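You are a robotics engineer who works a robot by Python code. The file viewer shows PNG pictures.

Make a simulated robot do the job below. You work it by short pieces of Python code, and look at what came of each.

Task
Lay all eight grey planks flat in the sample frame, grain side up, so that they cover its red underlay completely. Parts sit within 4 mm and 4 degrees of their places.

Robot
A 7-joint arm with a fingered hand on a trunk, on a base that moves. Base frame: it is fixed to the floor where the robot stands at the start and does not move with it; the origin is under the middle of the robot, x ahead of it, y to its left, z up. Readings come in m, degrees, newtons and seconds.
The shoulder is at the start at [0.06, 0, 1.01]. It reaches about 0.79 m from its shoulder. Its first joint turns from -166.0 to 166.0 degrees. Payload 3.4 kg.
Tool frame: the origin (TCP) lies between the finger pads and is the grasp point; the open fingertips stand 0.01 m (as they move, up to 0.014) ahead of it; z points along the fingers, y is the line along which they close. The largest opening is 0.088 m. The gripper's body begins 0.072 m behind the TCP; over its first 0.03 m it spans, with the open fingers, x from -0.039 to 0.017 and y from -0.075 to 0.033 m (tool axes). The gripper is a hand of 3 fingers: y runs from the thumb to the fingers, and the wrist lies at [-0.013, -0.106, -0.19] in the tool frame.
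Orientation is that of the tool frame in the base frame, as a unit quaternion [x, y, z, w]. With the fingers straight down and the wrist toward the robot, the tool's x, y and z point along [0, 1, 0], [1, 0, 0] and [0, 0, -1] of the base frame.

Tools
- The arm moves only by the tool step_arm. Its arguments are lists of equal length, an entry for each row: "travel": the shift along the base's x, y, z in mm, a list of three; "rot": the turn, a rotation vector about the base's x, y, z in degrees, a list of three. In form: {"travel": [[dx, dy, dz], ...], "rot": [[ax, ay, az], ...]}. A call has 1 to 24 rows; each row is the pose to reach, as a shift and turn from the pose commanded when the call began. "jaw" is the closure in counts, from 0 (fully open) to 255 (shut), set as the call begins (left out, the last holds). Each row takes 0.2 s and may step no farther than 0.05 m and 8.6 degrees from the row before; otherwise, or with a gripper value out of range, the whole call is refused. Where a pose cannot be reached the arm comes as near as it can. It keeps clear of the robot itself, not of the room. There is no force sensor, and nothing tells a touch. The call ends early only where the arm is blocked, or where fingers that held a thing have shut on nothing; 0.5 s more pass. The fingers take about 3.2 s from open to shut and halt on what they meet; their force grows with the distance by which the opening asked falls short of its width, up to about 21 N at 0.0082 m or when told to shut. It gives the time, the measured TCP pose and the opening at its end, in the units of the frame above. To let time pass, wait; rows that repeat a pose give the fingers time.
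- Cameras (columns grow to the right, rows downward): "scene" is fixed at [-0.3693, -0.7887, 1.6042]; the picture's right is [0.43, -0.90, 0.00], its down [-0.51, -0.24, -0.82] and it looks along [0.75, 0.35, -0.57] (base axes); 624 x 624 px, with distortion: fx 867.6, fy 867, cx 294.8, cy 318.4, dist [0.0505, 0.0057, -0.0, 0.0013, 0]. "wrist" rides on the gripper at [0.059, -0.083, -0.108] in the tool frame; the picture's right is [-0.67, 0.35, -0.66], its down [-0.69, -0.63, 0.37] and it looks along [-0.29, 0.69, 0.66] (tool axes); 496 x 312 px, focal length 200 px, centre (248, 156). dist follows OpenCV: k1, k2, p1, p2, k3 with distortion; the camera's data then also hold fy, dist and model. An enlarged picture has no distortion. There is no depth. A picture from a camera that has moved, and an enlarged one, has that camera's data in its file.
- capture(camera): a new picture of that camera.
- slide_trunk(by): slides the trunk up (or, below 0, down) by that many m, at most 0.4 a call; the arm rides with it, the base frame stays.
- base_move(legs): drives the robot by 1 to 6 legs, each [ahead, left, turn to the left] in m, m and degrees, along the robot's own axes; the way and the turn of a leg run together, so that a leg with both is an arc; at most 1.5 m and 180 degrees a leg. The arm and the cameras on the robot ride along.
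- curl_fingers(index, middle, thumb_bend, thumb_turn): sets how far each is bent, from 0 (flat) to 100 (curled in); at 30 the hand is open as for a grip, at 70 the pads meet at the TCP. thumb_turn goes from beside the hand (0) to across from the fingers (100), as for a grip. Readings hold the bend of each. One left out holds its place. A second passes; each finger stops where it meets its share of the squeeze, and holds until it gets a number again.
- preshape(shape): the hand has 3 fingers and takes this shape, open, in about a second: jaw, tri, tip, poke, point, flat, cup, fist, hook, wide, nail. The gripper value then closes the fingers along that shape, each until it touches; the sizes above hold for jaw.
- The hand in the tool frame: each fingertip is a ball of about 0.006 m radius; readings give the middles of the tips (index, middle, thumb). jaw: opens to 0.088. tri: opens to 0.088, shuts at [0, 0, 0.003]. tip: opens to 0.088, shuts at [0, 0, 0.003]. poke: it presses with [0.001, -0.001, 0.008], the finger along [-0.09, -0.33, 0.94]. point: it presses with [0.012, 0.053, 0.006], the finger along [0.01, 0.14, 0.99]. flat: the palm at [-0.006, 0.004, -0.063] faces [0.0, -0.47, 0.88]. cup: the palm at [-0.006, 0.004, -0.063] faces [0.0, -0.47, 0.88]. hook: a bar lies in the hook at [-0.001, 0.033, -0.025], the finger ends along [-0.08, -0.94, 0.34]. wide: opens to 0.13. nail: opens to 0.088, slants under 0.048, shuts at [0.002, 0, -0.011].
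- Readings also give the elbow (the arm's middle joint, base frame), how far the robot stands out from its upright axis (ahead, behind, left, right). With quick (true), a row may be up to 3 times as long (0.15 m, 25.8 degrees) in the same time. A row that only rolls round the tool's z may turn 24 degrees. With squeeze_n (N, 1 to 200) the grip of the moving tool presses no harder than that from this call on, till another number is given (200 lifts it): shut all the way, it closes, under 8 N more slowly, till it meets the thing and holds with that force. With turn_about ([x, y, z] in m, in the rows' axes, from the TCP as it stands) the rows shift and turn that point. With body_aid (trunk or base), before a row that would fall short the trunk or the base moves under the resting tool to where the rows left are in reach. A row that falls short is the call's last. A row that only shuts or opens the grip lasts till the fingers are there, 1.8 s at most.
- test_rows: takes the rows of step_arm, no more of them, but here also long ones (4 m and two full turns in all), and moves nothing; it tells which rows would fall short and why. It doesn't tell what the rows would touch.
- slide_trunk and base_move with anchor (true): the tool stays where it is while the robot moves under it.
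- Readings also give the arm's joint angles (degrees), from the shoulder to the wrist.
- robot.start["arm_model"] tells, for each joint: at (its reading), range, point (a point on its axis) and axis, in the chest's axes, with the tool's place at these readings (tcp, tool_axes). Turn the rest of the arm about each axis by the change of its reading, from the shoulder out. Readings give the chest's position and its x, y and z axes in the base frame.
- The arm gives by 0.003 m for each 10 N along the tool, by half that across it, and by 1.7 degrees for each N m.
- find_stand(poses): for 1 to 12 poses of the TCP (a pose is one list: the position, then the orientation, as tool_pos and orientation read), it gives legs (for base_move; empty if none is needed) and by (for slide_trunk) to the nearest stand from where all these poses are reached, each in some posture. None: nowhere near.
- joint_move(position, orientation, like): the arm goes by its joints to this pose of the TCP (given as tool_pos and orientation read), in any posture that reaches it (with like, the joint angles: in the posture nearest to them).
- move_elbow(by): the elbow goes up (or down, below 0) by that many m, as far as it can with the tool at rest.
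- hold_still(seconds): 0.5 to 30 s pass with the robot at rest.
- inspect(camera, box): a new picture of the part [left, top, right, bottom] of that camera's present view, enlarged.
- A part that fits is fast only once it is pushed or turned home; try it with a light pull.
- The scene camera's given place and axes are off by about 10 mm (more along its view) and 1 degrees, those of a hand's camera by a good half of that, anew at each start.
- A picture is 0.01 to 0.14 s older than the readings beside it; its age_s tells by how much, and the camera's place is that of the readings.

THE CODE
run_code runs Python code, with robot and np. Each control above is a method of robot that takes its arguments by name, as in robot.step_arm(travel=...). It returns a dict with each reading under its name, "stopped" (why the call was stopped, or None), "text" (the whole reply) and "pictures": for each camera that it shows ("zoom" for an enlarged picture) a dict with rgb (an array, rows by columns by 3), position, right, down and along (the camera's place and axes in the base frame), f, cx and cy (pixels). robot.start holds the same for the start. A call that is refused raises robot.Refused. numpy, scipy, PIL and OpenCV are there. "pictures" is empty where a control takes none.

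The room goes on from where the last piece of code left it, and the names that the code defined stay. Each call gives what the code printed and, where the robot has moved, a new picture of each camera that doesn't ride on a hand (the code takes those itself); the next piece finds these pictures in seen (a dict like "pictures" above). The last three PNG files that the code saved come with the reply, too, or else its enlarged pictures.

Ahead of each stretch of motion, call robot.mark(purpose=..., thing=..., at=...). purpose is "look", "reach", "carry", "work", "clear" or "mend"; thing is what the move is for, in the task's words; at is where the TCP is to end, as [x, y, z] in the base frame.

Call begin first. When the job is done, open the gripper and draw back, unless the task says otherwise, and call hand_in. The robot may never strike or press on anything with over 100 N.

Request:
begin()

```text
The code runs in /workdir/runs/start0.
t: 0.0
tool_pos: [0.3104, -0.2561, 1.0305]
orientation: [0.707, 0.707, 0.0, 0.0]
width: 0.0874
shape: jaw
bend: [30.0, 30.0, 30.0, 97.0]
fingertips: [[0.0048, 0.0495, 0.0016], [-0.0087, 0.0503, 0.0032], [-0.0001, -0.0501, 0.0008]]
joint angles: [41.6, -8.4, -18.4, 114.1, 34.4, 58.7, -74.6]
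elbow: [0.0494, -0.0036, 1.2702]
trunk travel left (down, up): [-0.483, 0.107]
robot x, y, heading: [-0.0008, -0.0011, 0.1]
stands out: [0.374, 0.245, 0.238, 0.315]
chest position: [-0.0009, 0.0004, 1.0124]
chest axes: [[1.0, 0.0, 0.0007], [0.0, 1.0, -0.0002], [-0.0007, 0.0002, 1.0]]
at 0 s; pictures: scene
```

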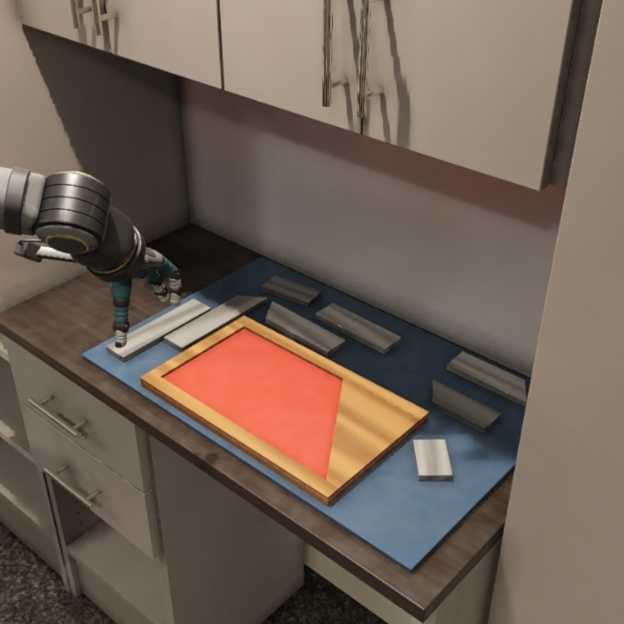

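```python
import numpy as np, cv2, json
from PIL import Image
s=robot.start
for k,v in s.items():
    if k not in('pictures','text'): print(k,v)
p=s['pictures']['scene']
print({k:v for k,v in p.items() if k!='rgb'})
z=robot.inspect(camera='scene',box=[70,200,550,600])
print({k:v for k,v in z['pictures']['zoom'].items() if k!='rgb'}, z['pictures']['zoom']['rgb'].shape)
print(z['text'])
w=robot.capture(camera='wrist')
print({k:v for k,v in w['pictures']['wrist'].items() if k!='rgb'})
Image.fromarray(z['pictures']['zoom']['rgb']).save('a.png')
Image.fromarray(w['pictures']['wrist']['rgb']).save('b.png')
```

```text
stopped None
t 0.0
tool_pos [0.3104, -0.2561, 1.0305]
orientation [0.707, 0.707, 0.0, 0.0]
width 0.0874
shape jaw
bend [30.0, 30.0, 30.0, 97.0]
fingertips [[0.0048, 0.0495, 0.0016], [-0.0087, 0.0503, 0.0032], [-0.0001, -0.0501, 0.0008]]
joint angles [41.6, -8.4, -18.4, 114.1, 34.4, 58.7, -74.6]
elbow [0.0494, -0.0036, 1.2702]
trunk travel left (down, up) [-0.483, 0.107]
robot x, y, heading [-0.0008, -0.0011, 0.1]
stands out [0.374, 0.245, 0.238, 0.315]
chest position [-0.0009, 0.0004, 1.0124]
chest axes [[1.0, 0.0, 0.0007], [0.0, 1.0, -0.0002], [-0.0007, 0.0002, 1.0]]
arm_model {'at': [41.59, -8.4, -18.44, 114.12, 34.36, 58.74, -74.58], 'range': [[-164.0, 164.0], [-84.0, 118.0], [-147.0, 147.0], [2.0, 147.0], [-164.0, 164.0], [-115.0, 115.0], [-172.0, 172.0]], 'point': [[0.0606, -0.0002, -0.1532], [0.0607, -0.0002, 0.0003], [0.0523, 0.0074, 0.0776], [0.0493, -0.0044, 0.2626], [0.1019, -0.0954, 0.2678], [0.2061, -0.2694, 0.209], [0.2481, -0.2694, 0.1531]], 'axis': [[-0.0007, 0.0002, -1.0], [0.6639, 0.7479, -0.0003], [-0.1085, 0.0968, 0.9894], [0.8638, 0.5018, 0.0457], [0.4934, -0.8241, -0.2784], [0.7706, 0.2657, 0.5792], [0.6008, 0.0, -0.7994]], 'slides': [False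, False, False, False, False, False, False], 'tcp': [0.3117, -0.2567, 0.0191], 'tool_axes': [[0.0001, 1.0, 0.0], [1.0, -0.0001, -0.0012], [-0.0012, 0.0, -1.0]]}
{'position': array([-0.3693, -0.7887,  1.6042]), 'right': array([ 0.426 , -0.9047,  0.    ]), 'down': array([-0.5113, -0.2408, -0.825 ]), 'along': array([ 0.7464,  0.3514, -0.5651]), 'f': 867.6, 'cx': 294.8, 'cy': 318.4, 'fy': 867.0, 'dist': array([ 0.0505,  0.0057, -0.    ,  0.0013,  0.    ]), 'model': 'radial', 'age_s': 0.089}
{'position': array([-0.3693, -0.7887,  1.6042]), 'right': array([ 0.426 , -0.9047,  0.    ]), 'down': array([-0.5113, -0.2408, -0.825 ]), 'along': array([ 0.7464,  0.3514, -0.5651]), 'f': 1132.9, 'cx': 292.6, 'cy': 206.2, 'age_s': 0.089} (624, 624, 3)
1.31 times; it has an f, cx and cy of its own
{'position': array([ 0.2272, -0.1977,  1.1374]), 'right': array([ 0.3479, -0.6704,  0.6554]), 'down': array([-0.6294, -0.6852, -0.3667]), 'along': array([ 0.6949, -0.2848, -0.6603]), 'f': 199.8, 'cx': 248.0, 'cy': 156.0, 'age_s': 0.019}
at 0 s; pictures: a.png, b.png
```

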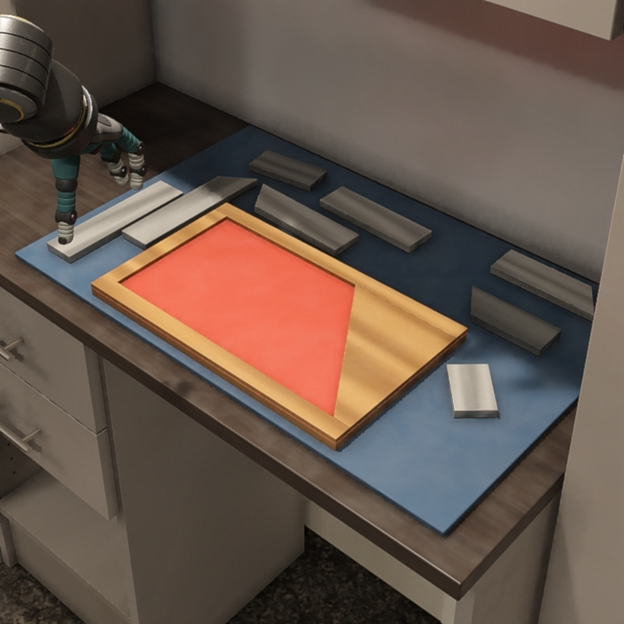

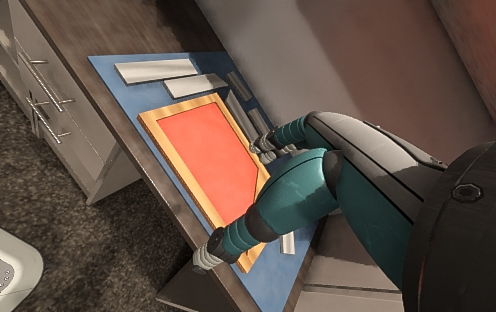

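```python
def zoom(cam,box,name=None):
    z=robot.inspect(camera=cam,box=list(box))['pictures']['zoom']
    if name: Image.fromarray(z['rgb']).save(name)
    return z
Z={}
Z['L']=zoom('scene',[100,240,280,420],'a.png')
Z['M']=zoom('scene',[250,240,410,400],'b.png')
Z['R']=zoom('scene',[395,340,545,490],'c.png')
```

```text
at 0 s; pictures: a.png, b.png, c.png
```

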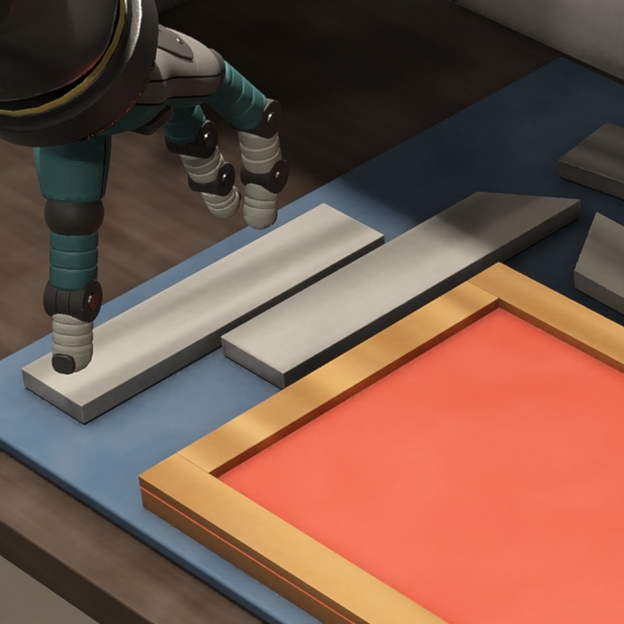

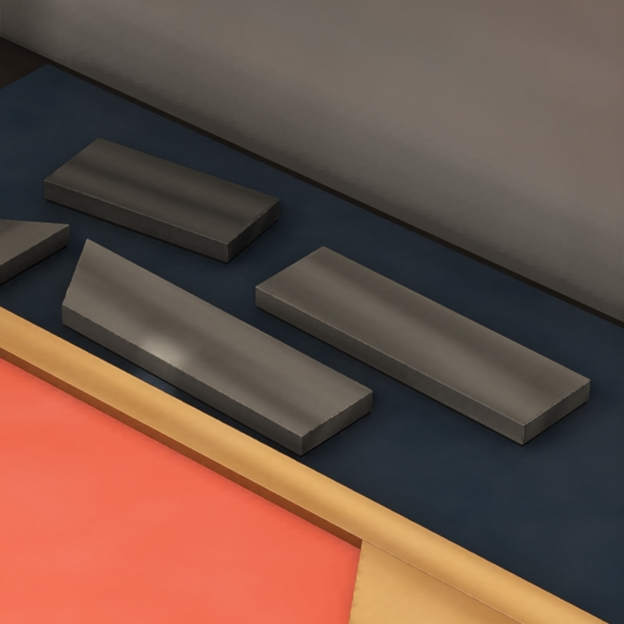

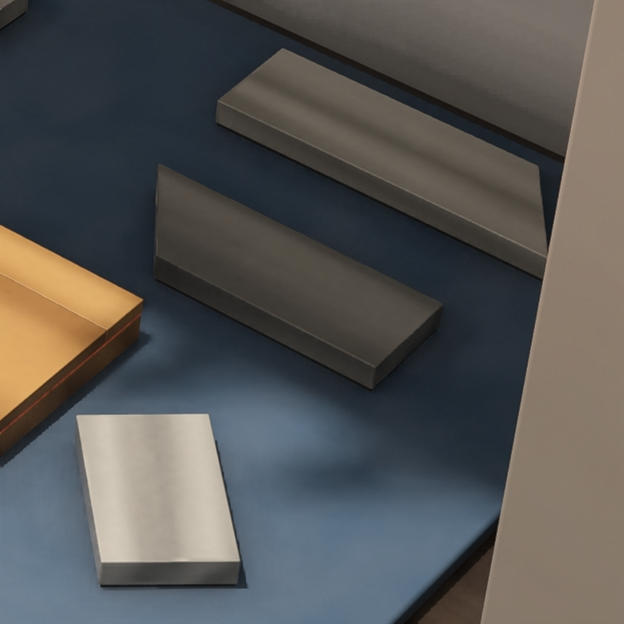

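```python
W0=robot.capture(camera='wrist')['pictures']['wrist']
Z['w1']=zoom('wrist',[80,30,260,170],'a.png')
Z['w2']=zoom('wrist',[170,170,330,312],'b.png')
Z['F']=zoom('scene',[130,250,440,560],'c.png')
for k in ['w1','w2','F']:
    print(k,{a:b for a,b in Z[k].items() if a!='rgb'},Z[k]['rgb'].shape)
```

```text
w1 {'position': array([ 0.2272, -0.1977,  1.1374]), 'right': array([ 0.3479, -0.6704,  0.6554]), 'down': array([-0.6294, -0.6852, -0.3667]), 'along': array([ 0.6949, -0.2848, -0.6603]), 'f': 445.4, 'cx': 421.8, 'cy': 280.8, 'age_s': 0.019} (312, 496, 3)
w2 {'position': array([ 0.2272, -0.1977,  1.1374]), 'right': array([ 0.3479, -0.6704,  0.6554]), 'down': array([-0.6294, -0.6852, -0.3667]), 'along': array([ 0.6949, -0.2848, -0.6603]), 'f': 439.1, 'cx': 243.6, 'cy': -30.8, 'age_s': 0.019} (312, 496, 3)
F {'position': array([-0.3693, -0.7887,  1.6042]), 'right': array([ 0.426 , -0.9047,  0.    ]), 'down': array([-0.5113, -0.2408, -0.825 ]), 'along': array([ 0.7464,  0.3514, -0.5651]), 'f': 1749.8, 'cx': 331.7, 'cy': 138.0, 'age_s': 0.089} (624, 624, 3)
at 0 s; pictures: a.png, b.png, c.png
```

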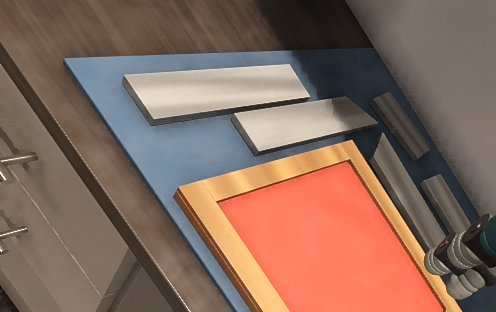

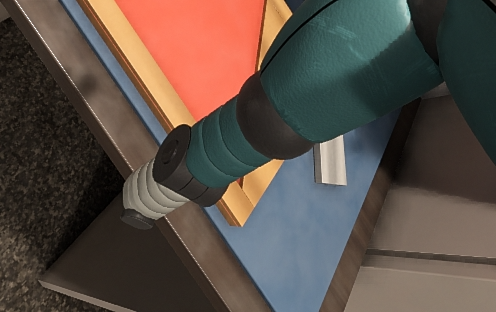

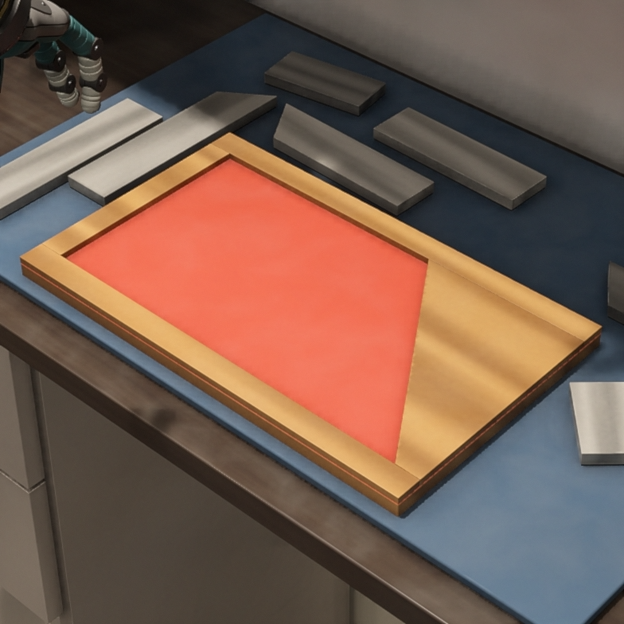

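```python
def ray(p,u,v):
    x=(u-p['cx'])/p['f']; y=(v-p['cy'])/p.get('fy',p['f'])
    if 'dist' in p:
        K=np.array([[p['f'],0,p['cx']],[0,p['fy'],p['cy']],[0,0,1]])
        x,y=cv2.undistortPoints(np.array([[[u,v]]],float),K,np.array(p['dist']))[0,0]
    d=x*np.array(p['right'])+y*np.array(p['down'])+np.array(p['along'])
    return np.array(p['position']),d/np.linalg.norm(d)
def tri(obs):
    A=np.zeros((3,3));b=np.zeros(3);rs=[ray(*o) for o in obs]
    for o,d in rs:
        M=np.eye(3)-np.outer(d,d);A+=M;b+=M@o
    X=np.linalg.solve(A,b)
    return X,[np.linalg.norm(np.cross(X-o,d)) for o,d in rs]
def onz(p,u,v,z):
    o,d=ray(p,u,v);return o+d*(z-o[2])/d[2]
np.set_printoptions(precision=4,suppress=True,linewidth=160)
for a,b in [((139,476),(178,187)),((499,262),(353,140)),((23,370),(123,75)),((83,406),(153,120)),((324,204),(290,64)),((383,237),(310,96)),((222,337),(234,114)),((283,374),(258,151))]:
    print(tri([(Z['L'],*a),(Z['w1'],*b)]))
print(tri([(Z['F'],399,500),(Z['w2'],241,226)]))
print(tri([(Z['R'],101,562),(Z['w2'],322,183)]))
print(tri([(Z['R'],239,562),(Z['w2'],347,185)]))
```

```text
(array([ 0.494 , -0.1078,  0.7531]), [np.float64(0.006557501332318291), np.float64(0.00655750133231818)])
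(array([ 0.7237, -0.1768,  0.755 ]), [np.float64(0.000680370314067386), np.float64(0.0006803703140674558)])
(array([0.5666, 0.0122, 0.727 ]), [np.float64(0.0072376353450342695), np.float64(0.007237635345034312)])
(array([ 0.5432, -0.041 ,  0.7376]), [np.float64(0.007076406304392806), np.float64(0.007076406304392922)])
(array([ 0.763 , -0.0501,  0.7324]), [np.float64(0.001554822084356424), np.float64(0.0015548220843566243)])
(array([ 0.7426, -0.098 ,  0.7368]), [np.float64(0.0011735152515928702), np.float64(0.0011735152515929199)])
(array([ 0.6282, -0.0692,  0.7334]), [np.float64(0.003464216645887433), np.float64(0.003464216645887282)])
(array([ 0.6081, -0.1171,  0.739 ]), [np.float64(0.0034478650168200814), np.float64(0.0034478650168197466)])
(array([ 0.3677, -0.4859,  0.7713]), [np.float64(0.005394288057383171), np.float64(0.005394288057383165)])
(array([ 0.4624, -0.579 ,  0.7682]), [np.float64(0.004151770595247508), np.float64(0.004151770595247421)])
(array([ 0.4821, -0.6196,  0.7687]), [np.float64(0.0031826118951877452), np.float64(0.003182611895187709)])
at 0 s; pictures: none, as the robot has not moved
```

```python
import time
def mosaic(cam,box,scale=6):
    if cam=='scene': Wd,Hd,f0,cx0,cy0=624,624,867.6,294.8,318.4
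    else: Wd,Hd,f0,cx0,cy0=496,312,199.8,248,156
    tw,th=int(Wd/scale),int(Hd/scale)
    l,t,r,b=box
    nx=max(1,int(np.ceil((r-l-tw)/(tw*0.85)))+1); ny=max(1,int(np.ceil((b-t-th)/(th*0.85)))+1)
    F=f0*scale; CX=(cx0-l)*scale; CY=(cy0-t)*scale
    Wm,Hm=int((r-l)*scale),int((b-t)*scale)
    acc=np.zeros((Hm,Wm,3),np.float32); ws=np.zeros((Hm,Wm),np.float32)
    tiles=[]
    for y0 in np.linspace(t,max(t,b-th),ny):
        for x0 in np.linspace(l,max(l,r-tw),nx):
            x0=int(min(round(x0),Wd-tw));y0=int(min(round(y0),Hd-th))
            z=zoom(cam,[x0,y0,x0+tw,y0+th]); tiles.append(z)
            k=F/z['f']
            M=np.array([[k,0,CX-k*z['cx']],[0,k,CY-k*z['cy']]])
            h,w=z['rgb'].shape[:2]
            wy=np.minimum(np.arange(h)+0.01,h-1-np.arange(h)+0.01);wx=np.minimum(np.arange(w)+0.01,w-1-np.arange(w)+0.01)
            wt=(np.minimum(wy,60)[:,None]*np.minimum(wx,60)[None,:]).astype(np.float32)
            acc+=cv2.warpAffine(z['rgb'].astype(np.float32)*wt[...,None],M,(Wm,Hm))
            ws+=cv2.warpAffine(wt,M,(Wm,Hm))
    out={k:z[k] for k in('position','right','down','along')}
    out.update(rgb=np.clip(acc/np.maximum(ws,1e-6)[...,None],0,255).astype(np.uint8),f=F,cx=CX,cy=CY,tiles=tiles)
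    return out
t0=time.time()
S0=mosaic('scene',[70,230,550,590])
print(time.time()-t0,S0['rgb'].shape,[(z['f'],z['cx'],z['cy']) for z in S0['tiles']][:6])
Image.fromarray(S0['rgb']).resize((1440,1080)).save('a.png')
```

```text
19.260990619659424 (2160, 2880, 3) [(5207.1, 1347.2, 530.4), (5207.1, 898.7, 530.4), (5207.1, 449.0, 530.4), (5207.1, -6.9, 530.4), (5207.1, -455.4, 530.4), (5215.6, -904.1, 530.2)]
at 0 s; pictures: a.png
```

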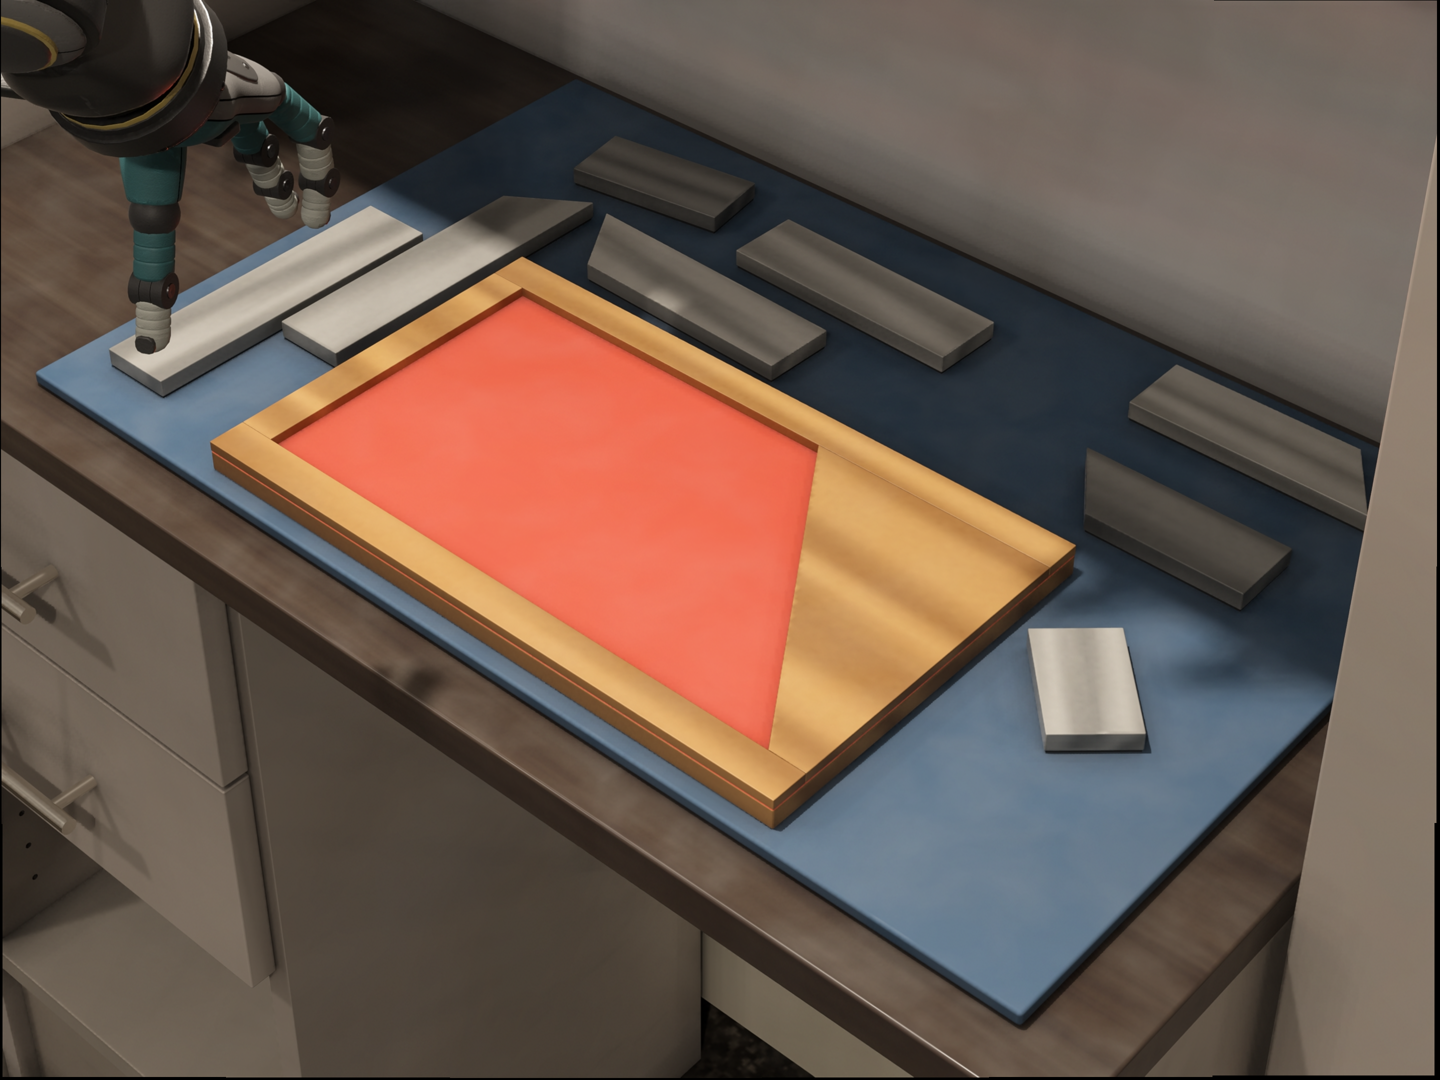

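```python
WM0=mosaic('wrist',[70,30,340,312],scale=4)
Image.fromarray(WM0['rgb']).save('a.png')
# corners in half-size mosaic coords
C={'A':[(110,351),(162,383),(422,235),(371,206)],
'B':[(283,323),(335,355),(592,203),(503,196)],
'C':[(574,170),(714,219),(755,182),(617,136)],
'D':[(588,263),(773,367),(826,331),(606,214)],
'E':[(737,255),(943,358),(994,323),(788,220)],
'F':[(1129,404),(1370,518),(1360,449),(1176,365)],
'G':[(1085,513),(1242,594),(1291,550),(1087,449)],
'H':[(1029,629),(1045,735),(1145,735),(1124,628)],
'fo':[(210,442),(775,802),(1076,546),(522,257)],
'fi':[(272,439),(769,748),(818,446),(522,289)],
'mat':[(37,376),(1022,1017),(577,80)]}
for k,v in C.items():
    P=np.array([onz(S0,2*u,2*w,0.75) for u,w in v])
    e=np.roll(P,-1,0)-P
    print(k,P[:,:2].round(4).tolist(),(np.linalg.norm(e,axis=1)*1000).round(1),np.degrees(np.arctan2(e[:,1],e[:,0])).round(1))
```

```text
A [[0.5496, -0.0104], [0.5373, -0.0534], [0.724, -0.1092], [0.7382, -0.0658]] [ 44.7 194.9  45.6 196.6] [-106.   -16.6   71.8  163.6]
B [[0.6131, -0.0828], [0.5995, -0.1252], [0.7978, -0.1845], [0.7818, -0.1323]] [ 44.5 206.9  54.5 175.8] [-107.8  -16.6  107.   163.7]
C [[0.8262, -0.1578], [0.8131, -0.2581], [0.861, -0.2637], [0.8732, -0.164]] [101.2  48.2 100.4  47.4] [-97.4  -6.7  83.1 172.4]
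D [[0.7396, -0.2111], [0.6925, -0.3487], [0.7361, -0.3621], [0.7905, -0.1974]] [145.4  45.7 173.4  52.7] [-108.9  -17.1   71.7 -165. ]
E [[0.7841, -0.2861], [0.7401, -0.4303], [0.7835, -0.4447], [0.8309, -0.2985]] [150.7  45.7 153.7  48.4] [-107.   -18.4   72.   165.2]
F [[0.7436, -0.5355], [0.7038, -0.6745], [0.7578, -0.657], [0.7886, -0.5485]] [144.6  56.8 112.8  46.9] [-106.    18.    74.2  163.9]
G [[0.6459, -0.5422], [0.6194, -0.6308], [0.6622, -0.6444], [0.6966, -0.527]] [ 92.5  44.8 122.3  52.9] [-106.6  -17.6   73.7 -163.3]
H [[0.5509, -0.5445], [0.4858, -0.5744], [0.5054, -0.616], [0.5711, -0.5858]] [71.6 46.  72.3 45.9] [-155.3  -64.8   24.7  116.1]
fo [[0.5049, -0.106], [0.3945, -0.4788], [0.6192, -0.546], [0.7287, -0.1735]] [388.8 234.6 388.3 233.8] [-106.5  -16.7   73.6  163.2]
fi [[0.521, -0.1342], [0.4241, -0.463], [0.6386, -0.3979], [0.6999, -0.1888]] [342.7 224.1 217.9 187. ] [-106.4   16.9   73.7  163. ]
mat [[0.5135, 0.0121], [0.3278, -0.6175], [0.9242, -0.1099]] [656.4 783.2 428.5] [-106.4   40.4  163.5]
at 0 s; pictures: a.png
```

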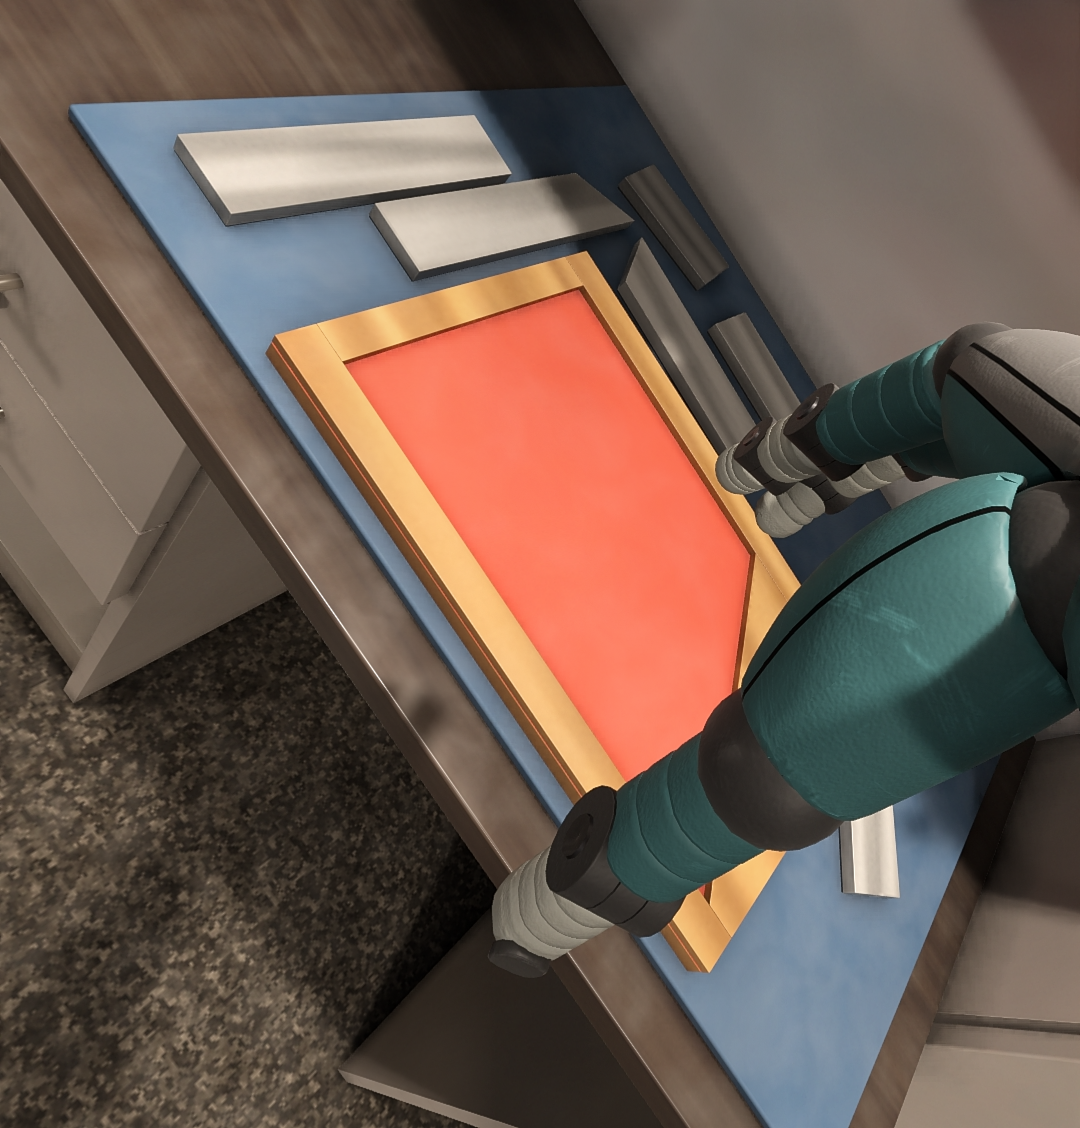

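```python
from scipy.spatial.transform import Rotation as Rot
from scipy.optimize import least_squares
from scipy.ndimage import map_coordinates, gaussian_filter
def camR(p):
    R=np.array([p['right'],p['down'],p['along']]).T
    u,_,vt=np.linalg.svd(R);return u@vt
def proj0(p,X):
    Xc=(np.atleast_2d(X)-p['position'])@camR(p)
    return np.c_[p['cx']+p['f']*Xc[:,0]/Xc[:,2],p['cy']+p['f']*Xc[:,1]/Xc[:,2]],Xc[:,2]
Rt=Rot.from_quat(s['orientation']).as_matrix(); pt=np.array(s['tool_pos'])
tips=pt+np.array(s['fingertips'])@Rt.T
print(Rt.T@(WM0['position']-pt), Rt.T@camR(WM0))
for p,n,box in[(S0,'a.png',(150,200,800,800)),(WM0,'b.png',(440,380,940,1020))]:
    uv,d=proj0(p,tips);im=p['rgb'].copy()
    for (u,v),dd in zip(uv,d): cv2.circle(im,(int(u),int(v)),int(0.006*p['f']/dd),(0,255,0),1)
    print(uv,d)
    Image.fromarray(im).crop(box).resize(((box[2]-box[0])*2,(box[3]-box[1])*2),Image.BICUBIC).save(n)
```

```text
[ 0.0584 -0.0832 -0.1069] [[-0.6704 -0.6852 -0.2849]
 [ 0.3479 -0.6293  0.6949]
 [-0.6554  0.3667  0.6603]]
[[485.1242 394.6533]
 [544.4151 414.7688]
 [216.3389 656.8475]] [1.0583 1.055  0.9817]
[[761.0601 472.7708]
 [795.4603 514.1042]
 [568.7948 927.8238]] [0.1791 0.1846 0.1108]
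at 0 s; pictures: a.png, b.png
```

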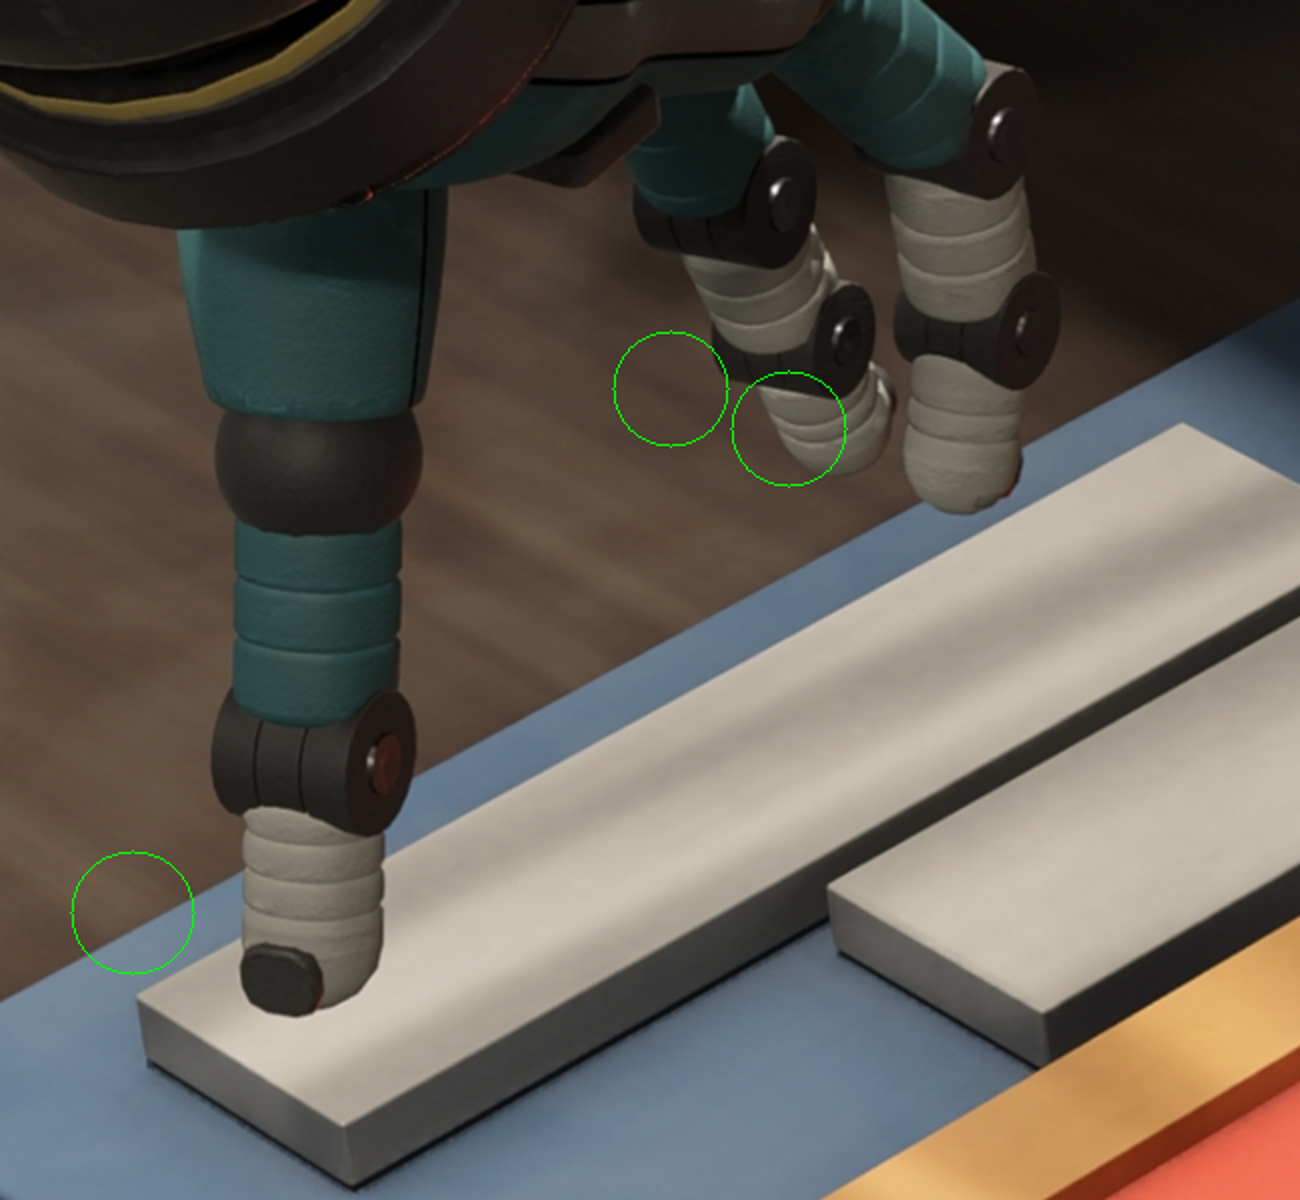

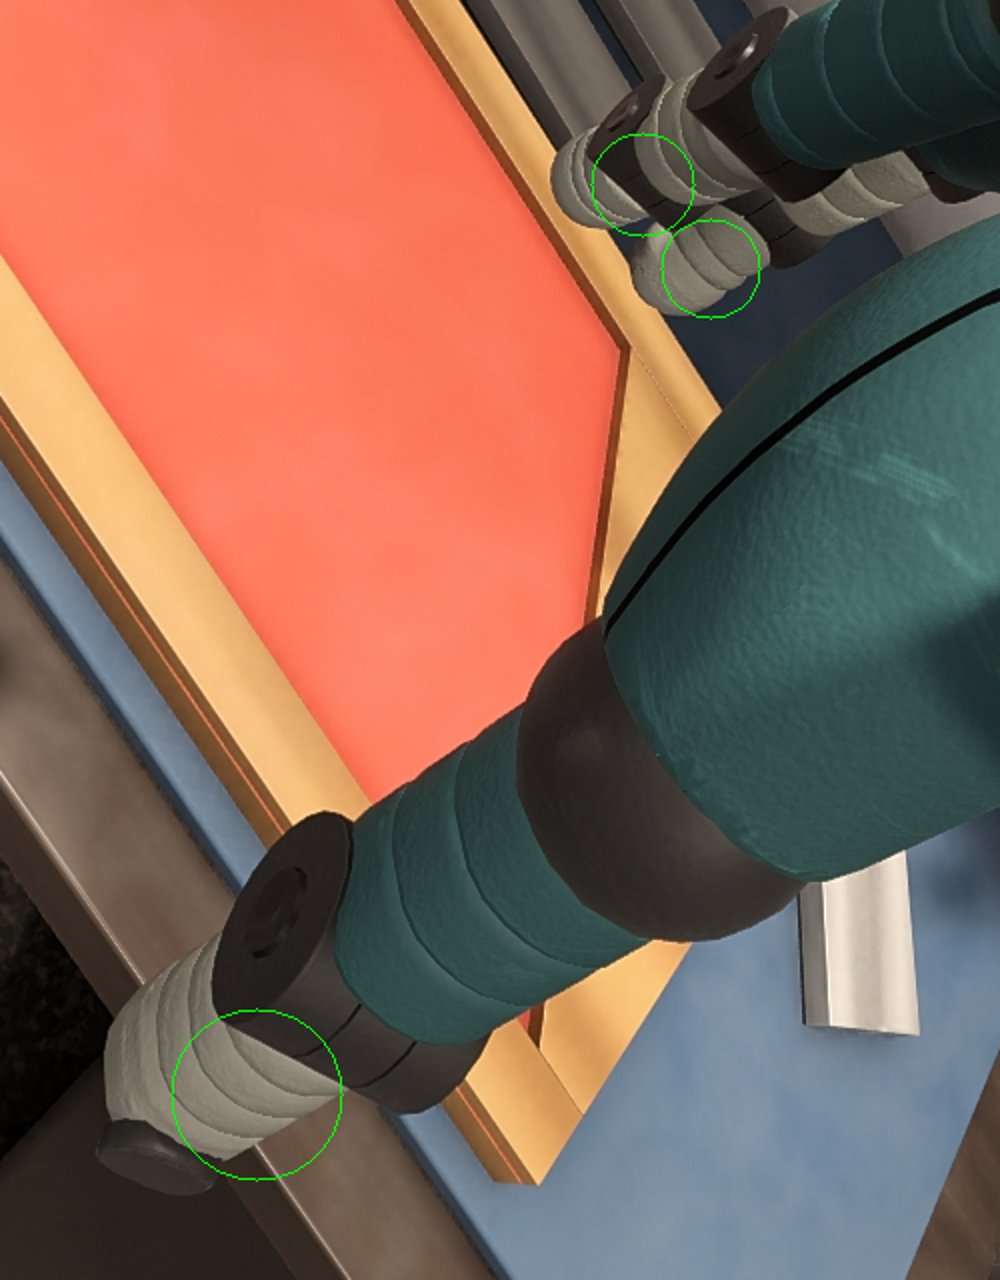

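```python
import copy
WC_p=Rt.T@(WM0['position']-pt); WC_R=Rt.T@camR(WM0)   # nominal mount
def R2(a):
    a=np.radians(a);return np.array([[np.cos(a),-np.sin(a)],[np.sin(a),np.cos(a)]])
MIT=dict(A=0,B=1,C=0,D=1,E=0,F=1,G=1,H=0)
# params in mm / deg
P={'sr':np.zeros(3),'sp':np.zeros(3),'wr':np.zeros(3),'wp':np.zeros(3),
   'zm':np.array([738.]),'t':np.array([10.]),'hf':np.array([15.]),'hu':np.array([9.]),'W':np.array([45.5]),'k':np.array([0.667]),
   'fr':np.array([521,-134.2,-106.5]),'fi':np.array([343.,187.]),'fo':np.array([-23,366.,-23,210.]),'mat':np.array([-138,518.,-49,380,0])}
Ls=dict(A=195.7,B=191.4,C=101,D=159.4,E=152,F=129,G=107.4,H=72)
ang=dict(A=-16.5,B=-16.5,C=-97,D=71.5,E=-107.5,F=-106,G=73.5,H=-155.3)
for k in MIT:
    c=np.mean([onz(S0,2*u,2*w,0.75) for u,w in C[k]],0)*1000
    P['L'+k]=np.array([Ls[k]*1.]);P['p'+k+'0']=np.array([c[0],c[1],ang[k]])
def cam(P,v):
    R=camR(v);o=np.array(v['position'])*1000
    if v['cam']=='scene': return Rot.from_rotvec(np.radians(P['sr'])).as_matrix()@R,o+P['sp']
    Rtool=R@WC_R.T
    R=R@Rot.from_rotvec(np.radians(P['wr'])).as_matrix();o=o+Rtool@P['wp']
    key='e'+v['name']
    if key in P:
        Re=Rot.from_rotvec(np.radians(P[key][3:])).as_matrix();tcp=np.array(v['position'])*1000-Rtool@WC_p*1000
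        R=Re@R;o=tcp+Re@(o-tcp)+P[key][:3]
    return R,o
def proj(P,v,X,c=None):
    R,o=c or cam(P,v);Xc=(np.atleast_2d(X)-o)@R
    return np.c_[v['cx']+v['f']*Xc[:,0]/Xc[:,2],v['cy']+v['f']*Xc[:,1]/Xc[:,2]]
def unproj(P,v,u,w,z):
    R,o=cam(P,v);d=R@np.array([(u-v['cx'])/v['f'],(w-v['cy'])/v['f'],1]);return o+d*(z-o[2])/d[2]
def plank_local(P,k):
    L=P['L'+k][0];W=P['W'][0];m=MIT[k]*P['k'][0]*W/2
    return np.array([[-L/2,-W/2],[L/2+m,-W/2],[L/2-m,W/2],[-L/2,W/2]])
def place(pose,Q,z): 
    Q=np.atleast_2d(Q);return np.c_[Q@R2(pose[2]).T+pose[:2],np.full(len(Q),z)]
def poly(P,name,lev):
    zm=P['zm'][0]
    if name=='fi':
        L,W=P['fi'];Q=np.array([[0,0],[L,0],[L-P['k'][0]*W,W],[0,W]]);return place(P['fr'],Q,zm+(P['hf'][0] if lev else P['hu'][0]))
    if name=='fo':
        a,b,c,d=P['fo'];return place(P['fr'],np.array([[a,c],[b,c],[b,d],[a,d]]),zm+(P['hf'][0] if lev else 0))
    if name=='mat':
        a,b,c,d,e=P['mat'];return place(P['fr']+[0,0,e],np.array([[a,c],[b,c],[b,d],[a,d]]),zm)
    k=name[0];z0=zm if name[1:]=='0' else zm+P['hu'][0]
    return place(P['p'+name],plank_local(P,k),z0+(P['t'][0] if lev else 0))
S0.update(cam='scene',name='S0');WM0.update(cam='wrist',name='W0')
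V={'S0':S0,'W0':WM0}
PT=[] # (view, obj, lev, idx or X, uv, sigma)
order=dict(A=[3,0,1,2],B=[3,0,1,2],C=[0,1,2,3],D=[2,3,0,1],E=[0,1,2,3],F=[0,None,2,3],G=[2,3,0,1],H=[0,1,2,3],fo=[0,1,2,3],fi=[0,1,2,3],mat=[0,1,3])
for k,v in C.items():
    for i,uv in zip(order[k],v):
        if i is not None: PT.append(('S0',k+'0' if k in MIT else k,1,i,2*np.array(uv,float),3))
for k,l in {'A0':{3:(177,135),0:(229,214),1:(510,173),2:(475,115)},'B0':{3:(374,204),0:(418,271),1:(634,220),2:(576,173)},'C0':{0:(625,178),2:(727,266),3:(654,165)},
  'fo':{0:(276,335),1:(709,971),3:(587,251)},'fi':{0:(343,362),1:(710,903),2:(755,553),3:(584,287)},'mat':{0:(70,104),3:(625,86)},'H0':{1:(856,893),2:(899,897)}}.items():
    for i,uv in l.items(): PT.append(('W0',k,1,i,np.array(uv,float),2))
PT+= [('S0','A0',0,0,np.array([326,792.]),3),('S0','H0',0,1,np.array([2090,1501.]),3),('S0','fo',0,1,np.array([1550,1657.]),3),('S0','fi',0,3,np.array([1045,594.]),3)]
TIP=[('S0',None,0,tips[i]*1000,np.array(uv),5) for i,uv in enumerate([(568,409),(630.5,428.5),(307,672)])]+[('W0',None,0,tips[i]*1000,np.array(uv),4) for i,uv in enumerate([(741.5,469),(781,513),(538.5,914)])]
PRI={'sr':1.,'sp':10.,'wr':0.6,'wp':6.}
def solve(P,PT,ED,free=None,verbose=True):
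    keys=list(free or P.keys());x0=np.concatenate([P[k] for k in keys]);idx=np.cumsum([0]+[len(P[k]) for k in keys])
    def un(x):
        Q=dict(P)
        for i,k in enumerate(keys):Q[k]=x[idx[i]:idx[i+1]]
        return Q
    def res(x):
        Q=un(x);r=[];cs={};ps={}
        def gc(n):
            if n not in cs: cs[n]=cam(Q,V[n])
            return cs[n]
        def gp(o,l):
            if (o,l) not in ps: ps[o,l]=poly(Q,o,l)
            return ps[o,l]
        for vn,o,l,i,uv,sg in PT:
            X=i if o is None else gp(o,l)[i]
            r.append((proj(Q,V[vn],X,gc(vn))[0]-uv)/sg)
        for vn,o,l,i,uv,sg in ED:
            X=gp(o,l);R,c=gc(vn);v=V[vn]
            a=(X[i]-c)@R;b=(X[(i+1)%4]-c)@R
            n=np.array([a[1]*b[2]-a[2]*b[1],a[2]*b[0]-a[0]*b[2],a[0]*b[1]-a[1]*b[0]]);n=n/np.hypot(n[0],n[1])
            r.append(((uv[:,0]-v['cx'])*n[0]+(uv[:,1]-v['cy'])*n[1]+v['f']*n[2])/sg)
        for k in keys:
            if k in PRI: r.append(Q[k]/PRI[k])
        r.append((x-x0)/200)
        return np.concatenate(r)
    o=least_squares(res,x0,loss='soft_l1',f_scale=1.5,max_nfev=40)
    Q=un(o.x);sd=un(np.sqrt(np.diag(np.linalg.inv(o.jac.T@o.jac))))
    if verbose:
        print('rms',np.sqrt(np.mean(o.fun**2)))
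        for k in keys: print(k,Q[k].round(2),'+-',sd[k].round(2))
    solve.r=o.fun
    return Q
P=solve(P,PT+TIP,[])
```

```text
rms 0.38918775566446223
sr [0.63 0.04 0.39] +- [0.18 0.14 0.32]
sp [-3.5   3.63 -1.17] +- [6.15 5.56 4.86]
wr [-0.26 -0.5  -0.24] +- [0.27 0.24 0.26]
wp [-2.99  0.5  -4.77] +- [1.02 0.74 1.35]
zm [772.67] +- [3.11]
t [9.55] +- [0.76]
hf [16.41] +- [0.87]
hu [10.91] +- [1.41]
W [43.75] +- [0.51]
k [0.67] +- [0.01]
fr [ 476.65 -142.49 -106.52] +- [2.32 1.97 0.36]
fi [330.64 179.25] +- [2.77 1.73]
fo [-21.99 352.88 -22.09 201.23] +- [0.81 2.88 0.68 2.  ]
mat [-156.98  492.13  -33.64  383.67   -0.06] +- [2.18 4.   1.08 3.94 0.14]
LA [189.13] +- [1.94]
pA0 [597.16 -62.7  -16.52] +- [3.66 2.95 0.45]
LB [184.51] +- [1.97]
pB0 [ 655.4  -132.45  -16.57] +- [4.05 2.68 0.46]
LC [98.39] +- [1.31]
pC0 [ 795.22 -209.22  -97.82] +- [5.32 3.01 0.78]
LD [155.41] +- [1.8]
pD0 [ 694.75 -276.91   71.38] +- [4.46 2.42 0.57]
LE [148.14] +- [1.8]
pE0 [ 737.42 -359.27 -107.66] +- [5.   2.61 0.65]
LF [123.88] +- [1.46]
pF0 [ 701.31 -590.5  -105.94] +- [5.42 3.35 0.81]
LG [104.08] +- [1.22]
pG0 [ 612.15 -574.2    73.23] +- [4.55 2.94 0.63]
LH [69.53] +- [1.15]
pH0 [ 489.34 -569.44 -154.71] +- [3.48 2.62 0.58]
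at 0 s; pictures: none, as the robot has not moved
```

```python
def prep(v):
    if 'g' not in v:
        v['g']=[gaussian_filter(np.sqrt(v['rgb'][...,c].astype(np.float32)+4),0.9) for c in range(3)]
    return v['g']
def find_line(v,a,b,rad,n=40,thr=0.06,maxang=3,tol=0.8,trim=0.06):
    g=prep(v);H,Wd=g[0].shape
    d=b-a;L=np.linalg.norm(d)
    if L<12: return None
    d/=L;nn=np.array([-d[1],d[0]])
    tt=np.linspace(trim,1-trim,400);pts=a+np.outer(tt,b-a)
    ok=(pts[:,0]>rad+3)&(pts[:,0]<Wd-rad-4)&(pts[:,1]>rad+3)&(pts[:,1]<H-rad-4)
    if ok.sum()<5: return None
    tt=tt[ok];pts=pts[ok]
    if 'mask' in v:
        ok=~v['mask'][pts[:,1].astype(int),pts[:,0].astype(int)];tt=tt[ok];pts=pts[ok]
    if len(tt)*L/400<15: return None
    sel=np.unique(np.linspace(0,len(tt)-1,n).astype(int));tt=tt[sel];pts=pts[sel]
    ss=np.arange(-rad,rad+0.01,0.25);G=0
    for c in range(3):
        pr=0
        for off in(-1.5,0,1.5):
            Q=pts[:,None,:]+ss[None,:,None]*nn+off*d
            pr=pr+map_coordinates(g[c],[Q[...,1],Q[...,0]],order=1)/3
        G=G+gaussian_filter(pr,(0,2),order=(0,1),mode='nearest')**2
    G=np.sqrt(G)*4
    # hough over offset & slope
    x=(tt-tt.mean())*L;best=None
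    Gc=np.minimum(G,np.median(G.max(1)))
    sl=min(np.tan(np.radians(maxang)),rad/max(1,abs(x).max()))
    for m in np.linspace(-sl,sl,max(11,int(4*sl*abs(x).max())|1)):
        ii=np.arange(len(ss))[None,:]+np.round(m*x*4).astype(int)[:,None]
        okk=(ii>=0)&(ii<len(ss));sc=(np.take_along_axis(Gc,np.clip(ii,0,len(ss)-1),1)*okk).sum(0)
        j=sc.argmax()
        if best is None or sc[j]>best[0]: best=(sc[j],m,ss[j])
    out=[]
    for i in range(len(pts)):
        s0=best[2]+best[1]*x[i];w=np.where(abs(ss-s0)<=2)[0]
        if len(w)<5: continue
        j=w[G[i,w].argmax()]
        if j in(w[0],w[-1]) or G[i,j]<thr: continue
        out.append((x[i],ss[j],i))
    if len(out)<max(6,0.3*len(pts)): return None
    out=np.array(out)
    for _ in range(3):
        cf=np.polyfit(out[:,0],out[:,1],1);r=out[:,1]-np.polyval(cf,out[:,0]);out=out[abs(r)<max(tol,np.percentile(abs(r),80))]
    if len(out)<6: return None
    return pts[out[:,2].astype(int)]+out[:,1:2]*nn
def find_edges(P,vn,objs,rad,sg=0.7,bottom=True):
    v=V[vn];c=cam(P,v);E=[]
    for o in objs:
        top=poly(P,o,1);bot=poly(P,o,0)
        for i in range(4):
            j=(i+1)%4;e=top[j]-top[i];nrm=np.array([e[1],-e[0],0])*(-1 if o=='fi' else 1)
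            facing=nrm@(c[1]-top[i])>0
            if o=='mat' and facing: continue
            def seg(X):
                A,B=X[i],X[j];za=(A-c[1])@c[0][:,2];zb=(B-c[1])@c[0][:,2]
                if za<30 and zb<30: return None
                if za<30: A=A+(B-A)*(30-za)/(zb-za)
                elif zb<30: B=B+(A-B)*(30-zb)/(za-zb)
                return proj(P,v,np.array([A,B]),c)
            ut=seg(top);ub=seg(bot)
            if ut is None or ub is None: continue
            dd=ut[1]-ut[0];dd/=np.linalg.norm(dd);sep=min(abs((ub-ut)@np.array([-dd[1],dd[0]])))
            r=rad
            if facing:
                r=min(rad,sep*0.6)
                if sep<4: continue
            for lev,u in([(1,ut),(0,ub)] if facing and bottom else [(1,ut)]):
                q=find_line(v,u[0].copy(),u[1].copy(),max(r,2.5))
                if q is not None: E.append((vn,o,lev,i,q,sg*np.sqrt(len(q)/3)*(1 if lev or o=='fi' else 2)))
    return E
def draw(P,vn,objs,E=(),name='a.png',box=None,sc=1,extra=()):
    v=V[vn];im=v['rgb'].copy();c=cam(P,v)
    if box is None: box=(0,0,im.shape[1],im.shape[0])
    im=cv2.resize(im[box[1]:box[3],box[0]:box[2]],None,fx=sc,fy=sc,interpolation=cv2.INTER_CUBIC if sc>1 else cv2.INTER_AREA)
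    T=lambda u:((np.array(u)-box[:2]+.5)*sc-.5)
    for X in [poly(P,o,1) for o in objs]+list(extra):
        for i in range(len(X)):
            S=X[i]+np.linspace(0,1,20)[:,None]*(X[(i+1)%len(X)]-X[i]);S=S[(S-c[1])@c[0][:,2]>30]
            if len(S)>1: cv2.polylines(im,[(T(proj(P,v,S))*16).astype(np.int32)],False,(0,255,0),1,cv2.LINE_AA,4)
    for e in E:
        if e[0]==vn:
            for u in T(e[4]): cv2.circle(im,(int(round(u[0])),int(round(u[1]))),1,(255,0,255),-1)
    Image.fromarray(im).save(name)
OB0=['fi','fo','mat']+[k+'0' for k in MIT]
for it in range(2):
    ED={'S0':find_edges(P,'S0',OB0,6-2*it),'W0':find_edges(P,'W0',[o for o in OB0 if o not in('F0','G0')],4-it,sg=0.5)}
    P=solve(P,[p[:5]+(p[5]*3,) for p in PT]+TIP,sum(ED.values(),[]),verbose=it==1)
draw(P,'S0',OB0,ED['S0'],'a.png',sc=0.55);draw(P,'W0',OB0,ED['W0'],'b.png')
```

```text
rms 0.27131792424212214
sr [ 0.64 -0.04  0.35] +- [0.05 0.04 0.32]
sp [-3.45  5.3  -3.86] +- [5.35 5.46 3.92]
wr [-0.34 -0.42 -0.27] +- [0.22 0.13 0.21]
wp [-2.42  0.35 -5.54] +- [0.74 0.66 0.93]
zm [774.46] +- [2.18]
t [10.08] +- [0.11]
hf [16.05] +- [0.22]
hu [10.4] +- [0.23]
W [44.27] +- [0.32]
k [0.67] +- [0.]
fr [ 475.31 -142.12 -106.62] +- [1.62 1.38 0.32]
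fi [331.27 180.35] +- [2.35 1.3 ]
fo [-21.73 352.46 -21.7  202.07] +- [0.23 2.49 0.2  1.46]
mat [-156.9   487.59  -32.34  383.91   -0.02] +- [1.17 3.43 1.68 2.79 0.05]
LA [189.17] +- [1.37]
pA0 [595.77 -63.72 -16.51] +- [2.54 2.24 0.34]
LB [184.32] +- [1.35]
pB0 [ 653.89 -133.35  -16.79] +- [2.83 2.22 0.34]
LC [99.71] +- [0.74]
pC0 [ 792.99 -209.92  -97.86] +- [3.79 2.76 0.4 ]
LD [154.89] +- [1.12]
pD0 [ 692.36 -277.68   71.29] +- [3.1  2.16 0.35]
LE [149.56] +- [1.07]
pE0 [ 736.31 -358.94 -108.34] +- [3.5  2.46 0.35]
LF [124.22] +- [0.91]
pF0 [ 698.67 -590.16 -106.67] +- [3.82 3.1  0.36]
LG [103.94] +- [1.87]
pG0 [ 609.88 -574.2    73.29] +- [3.24 2.84 0.37]
LH [68.83] +- [0.52]
pH0 [ 487.13 -569.01 -154.29] +- [2.54 2.37 0.36]
at 0 s; pictures: a.png, b.png
```

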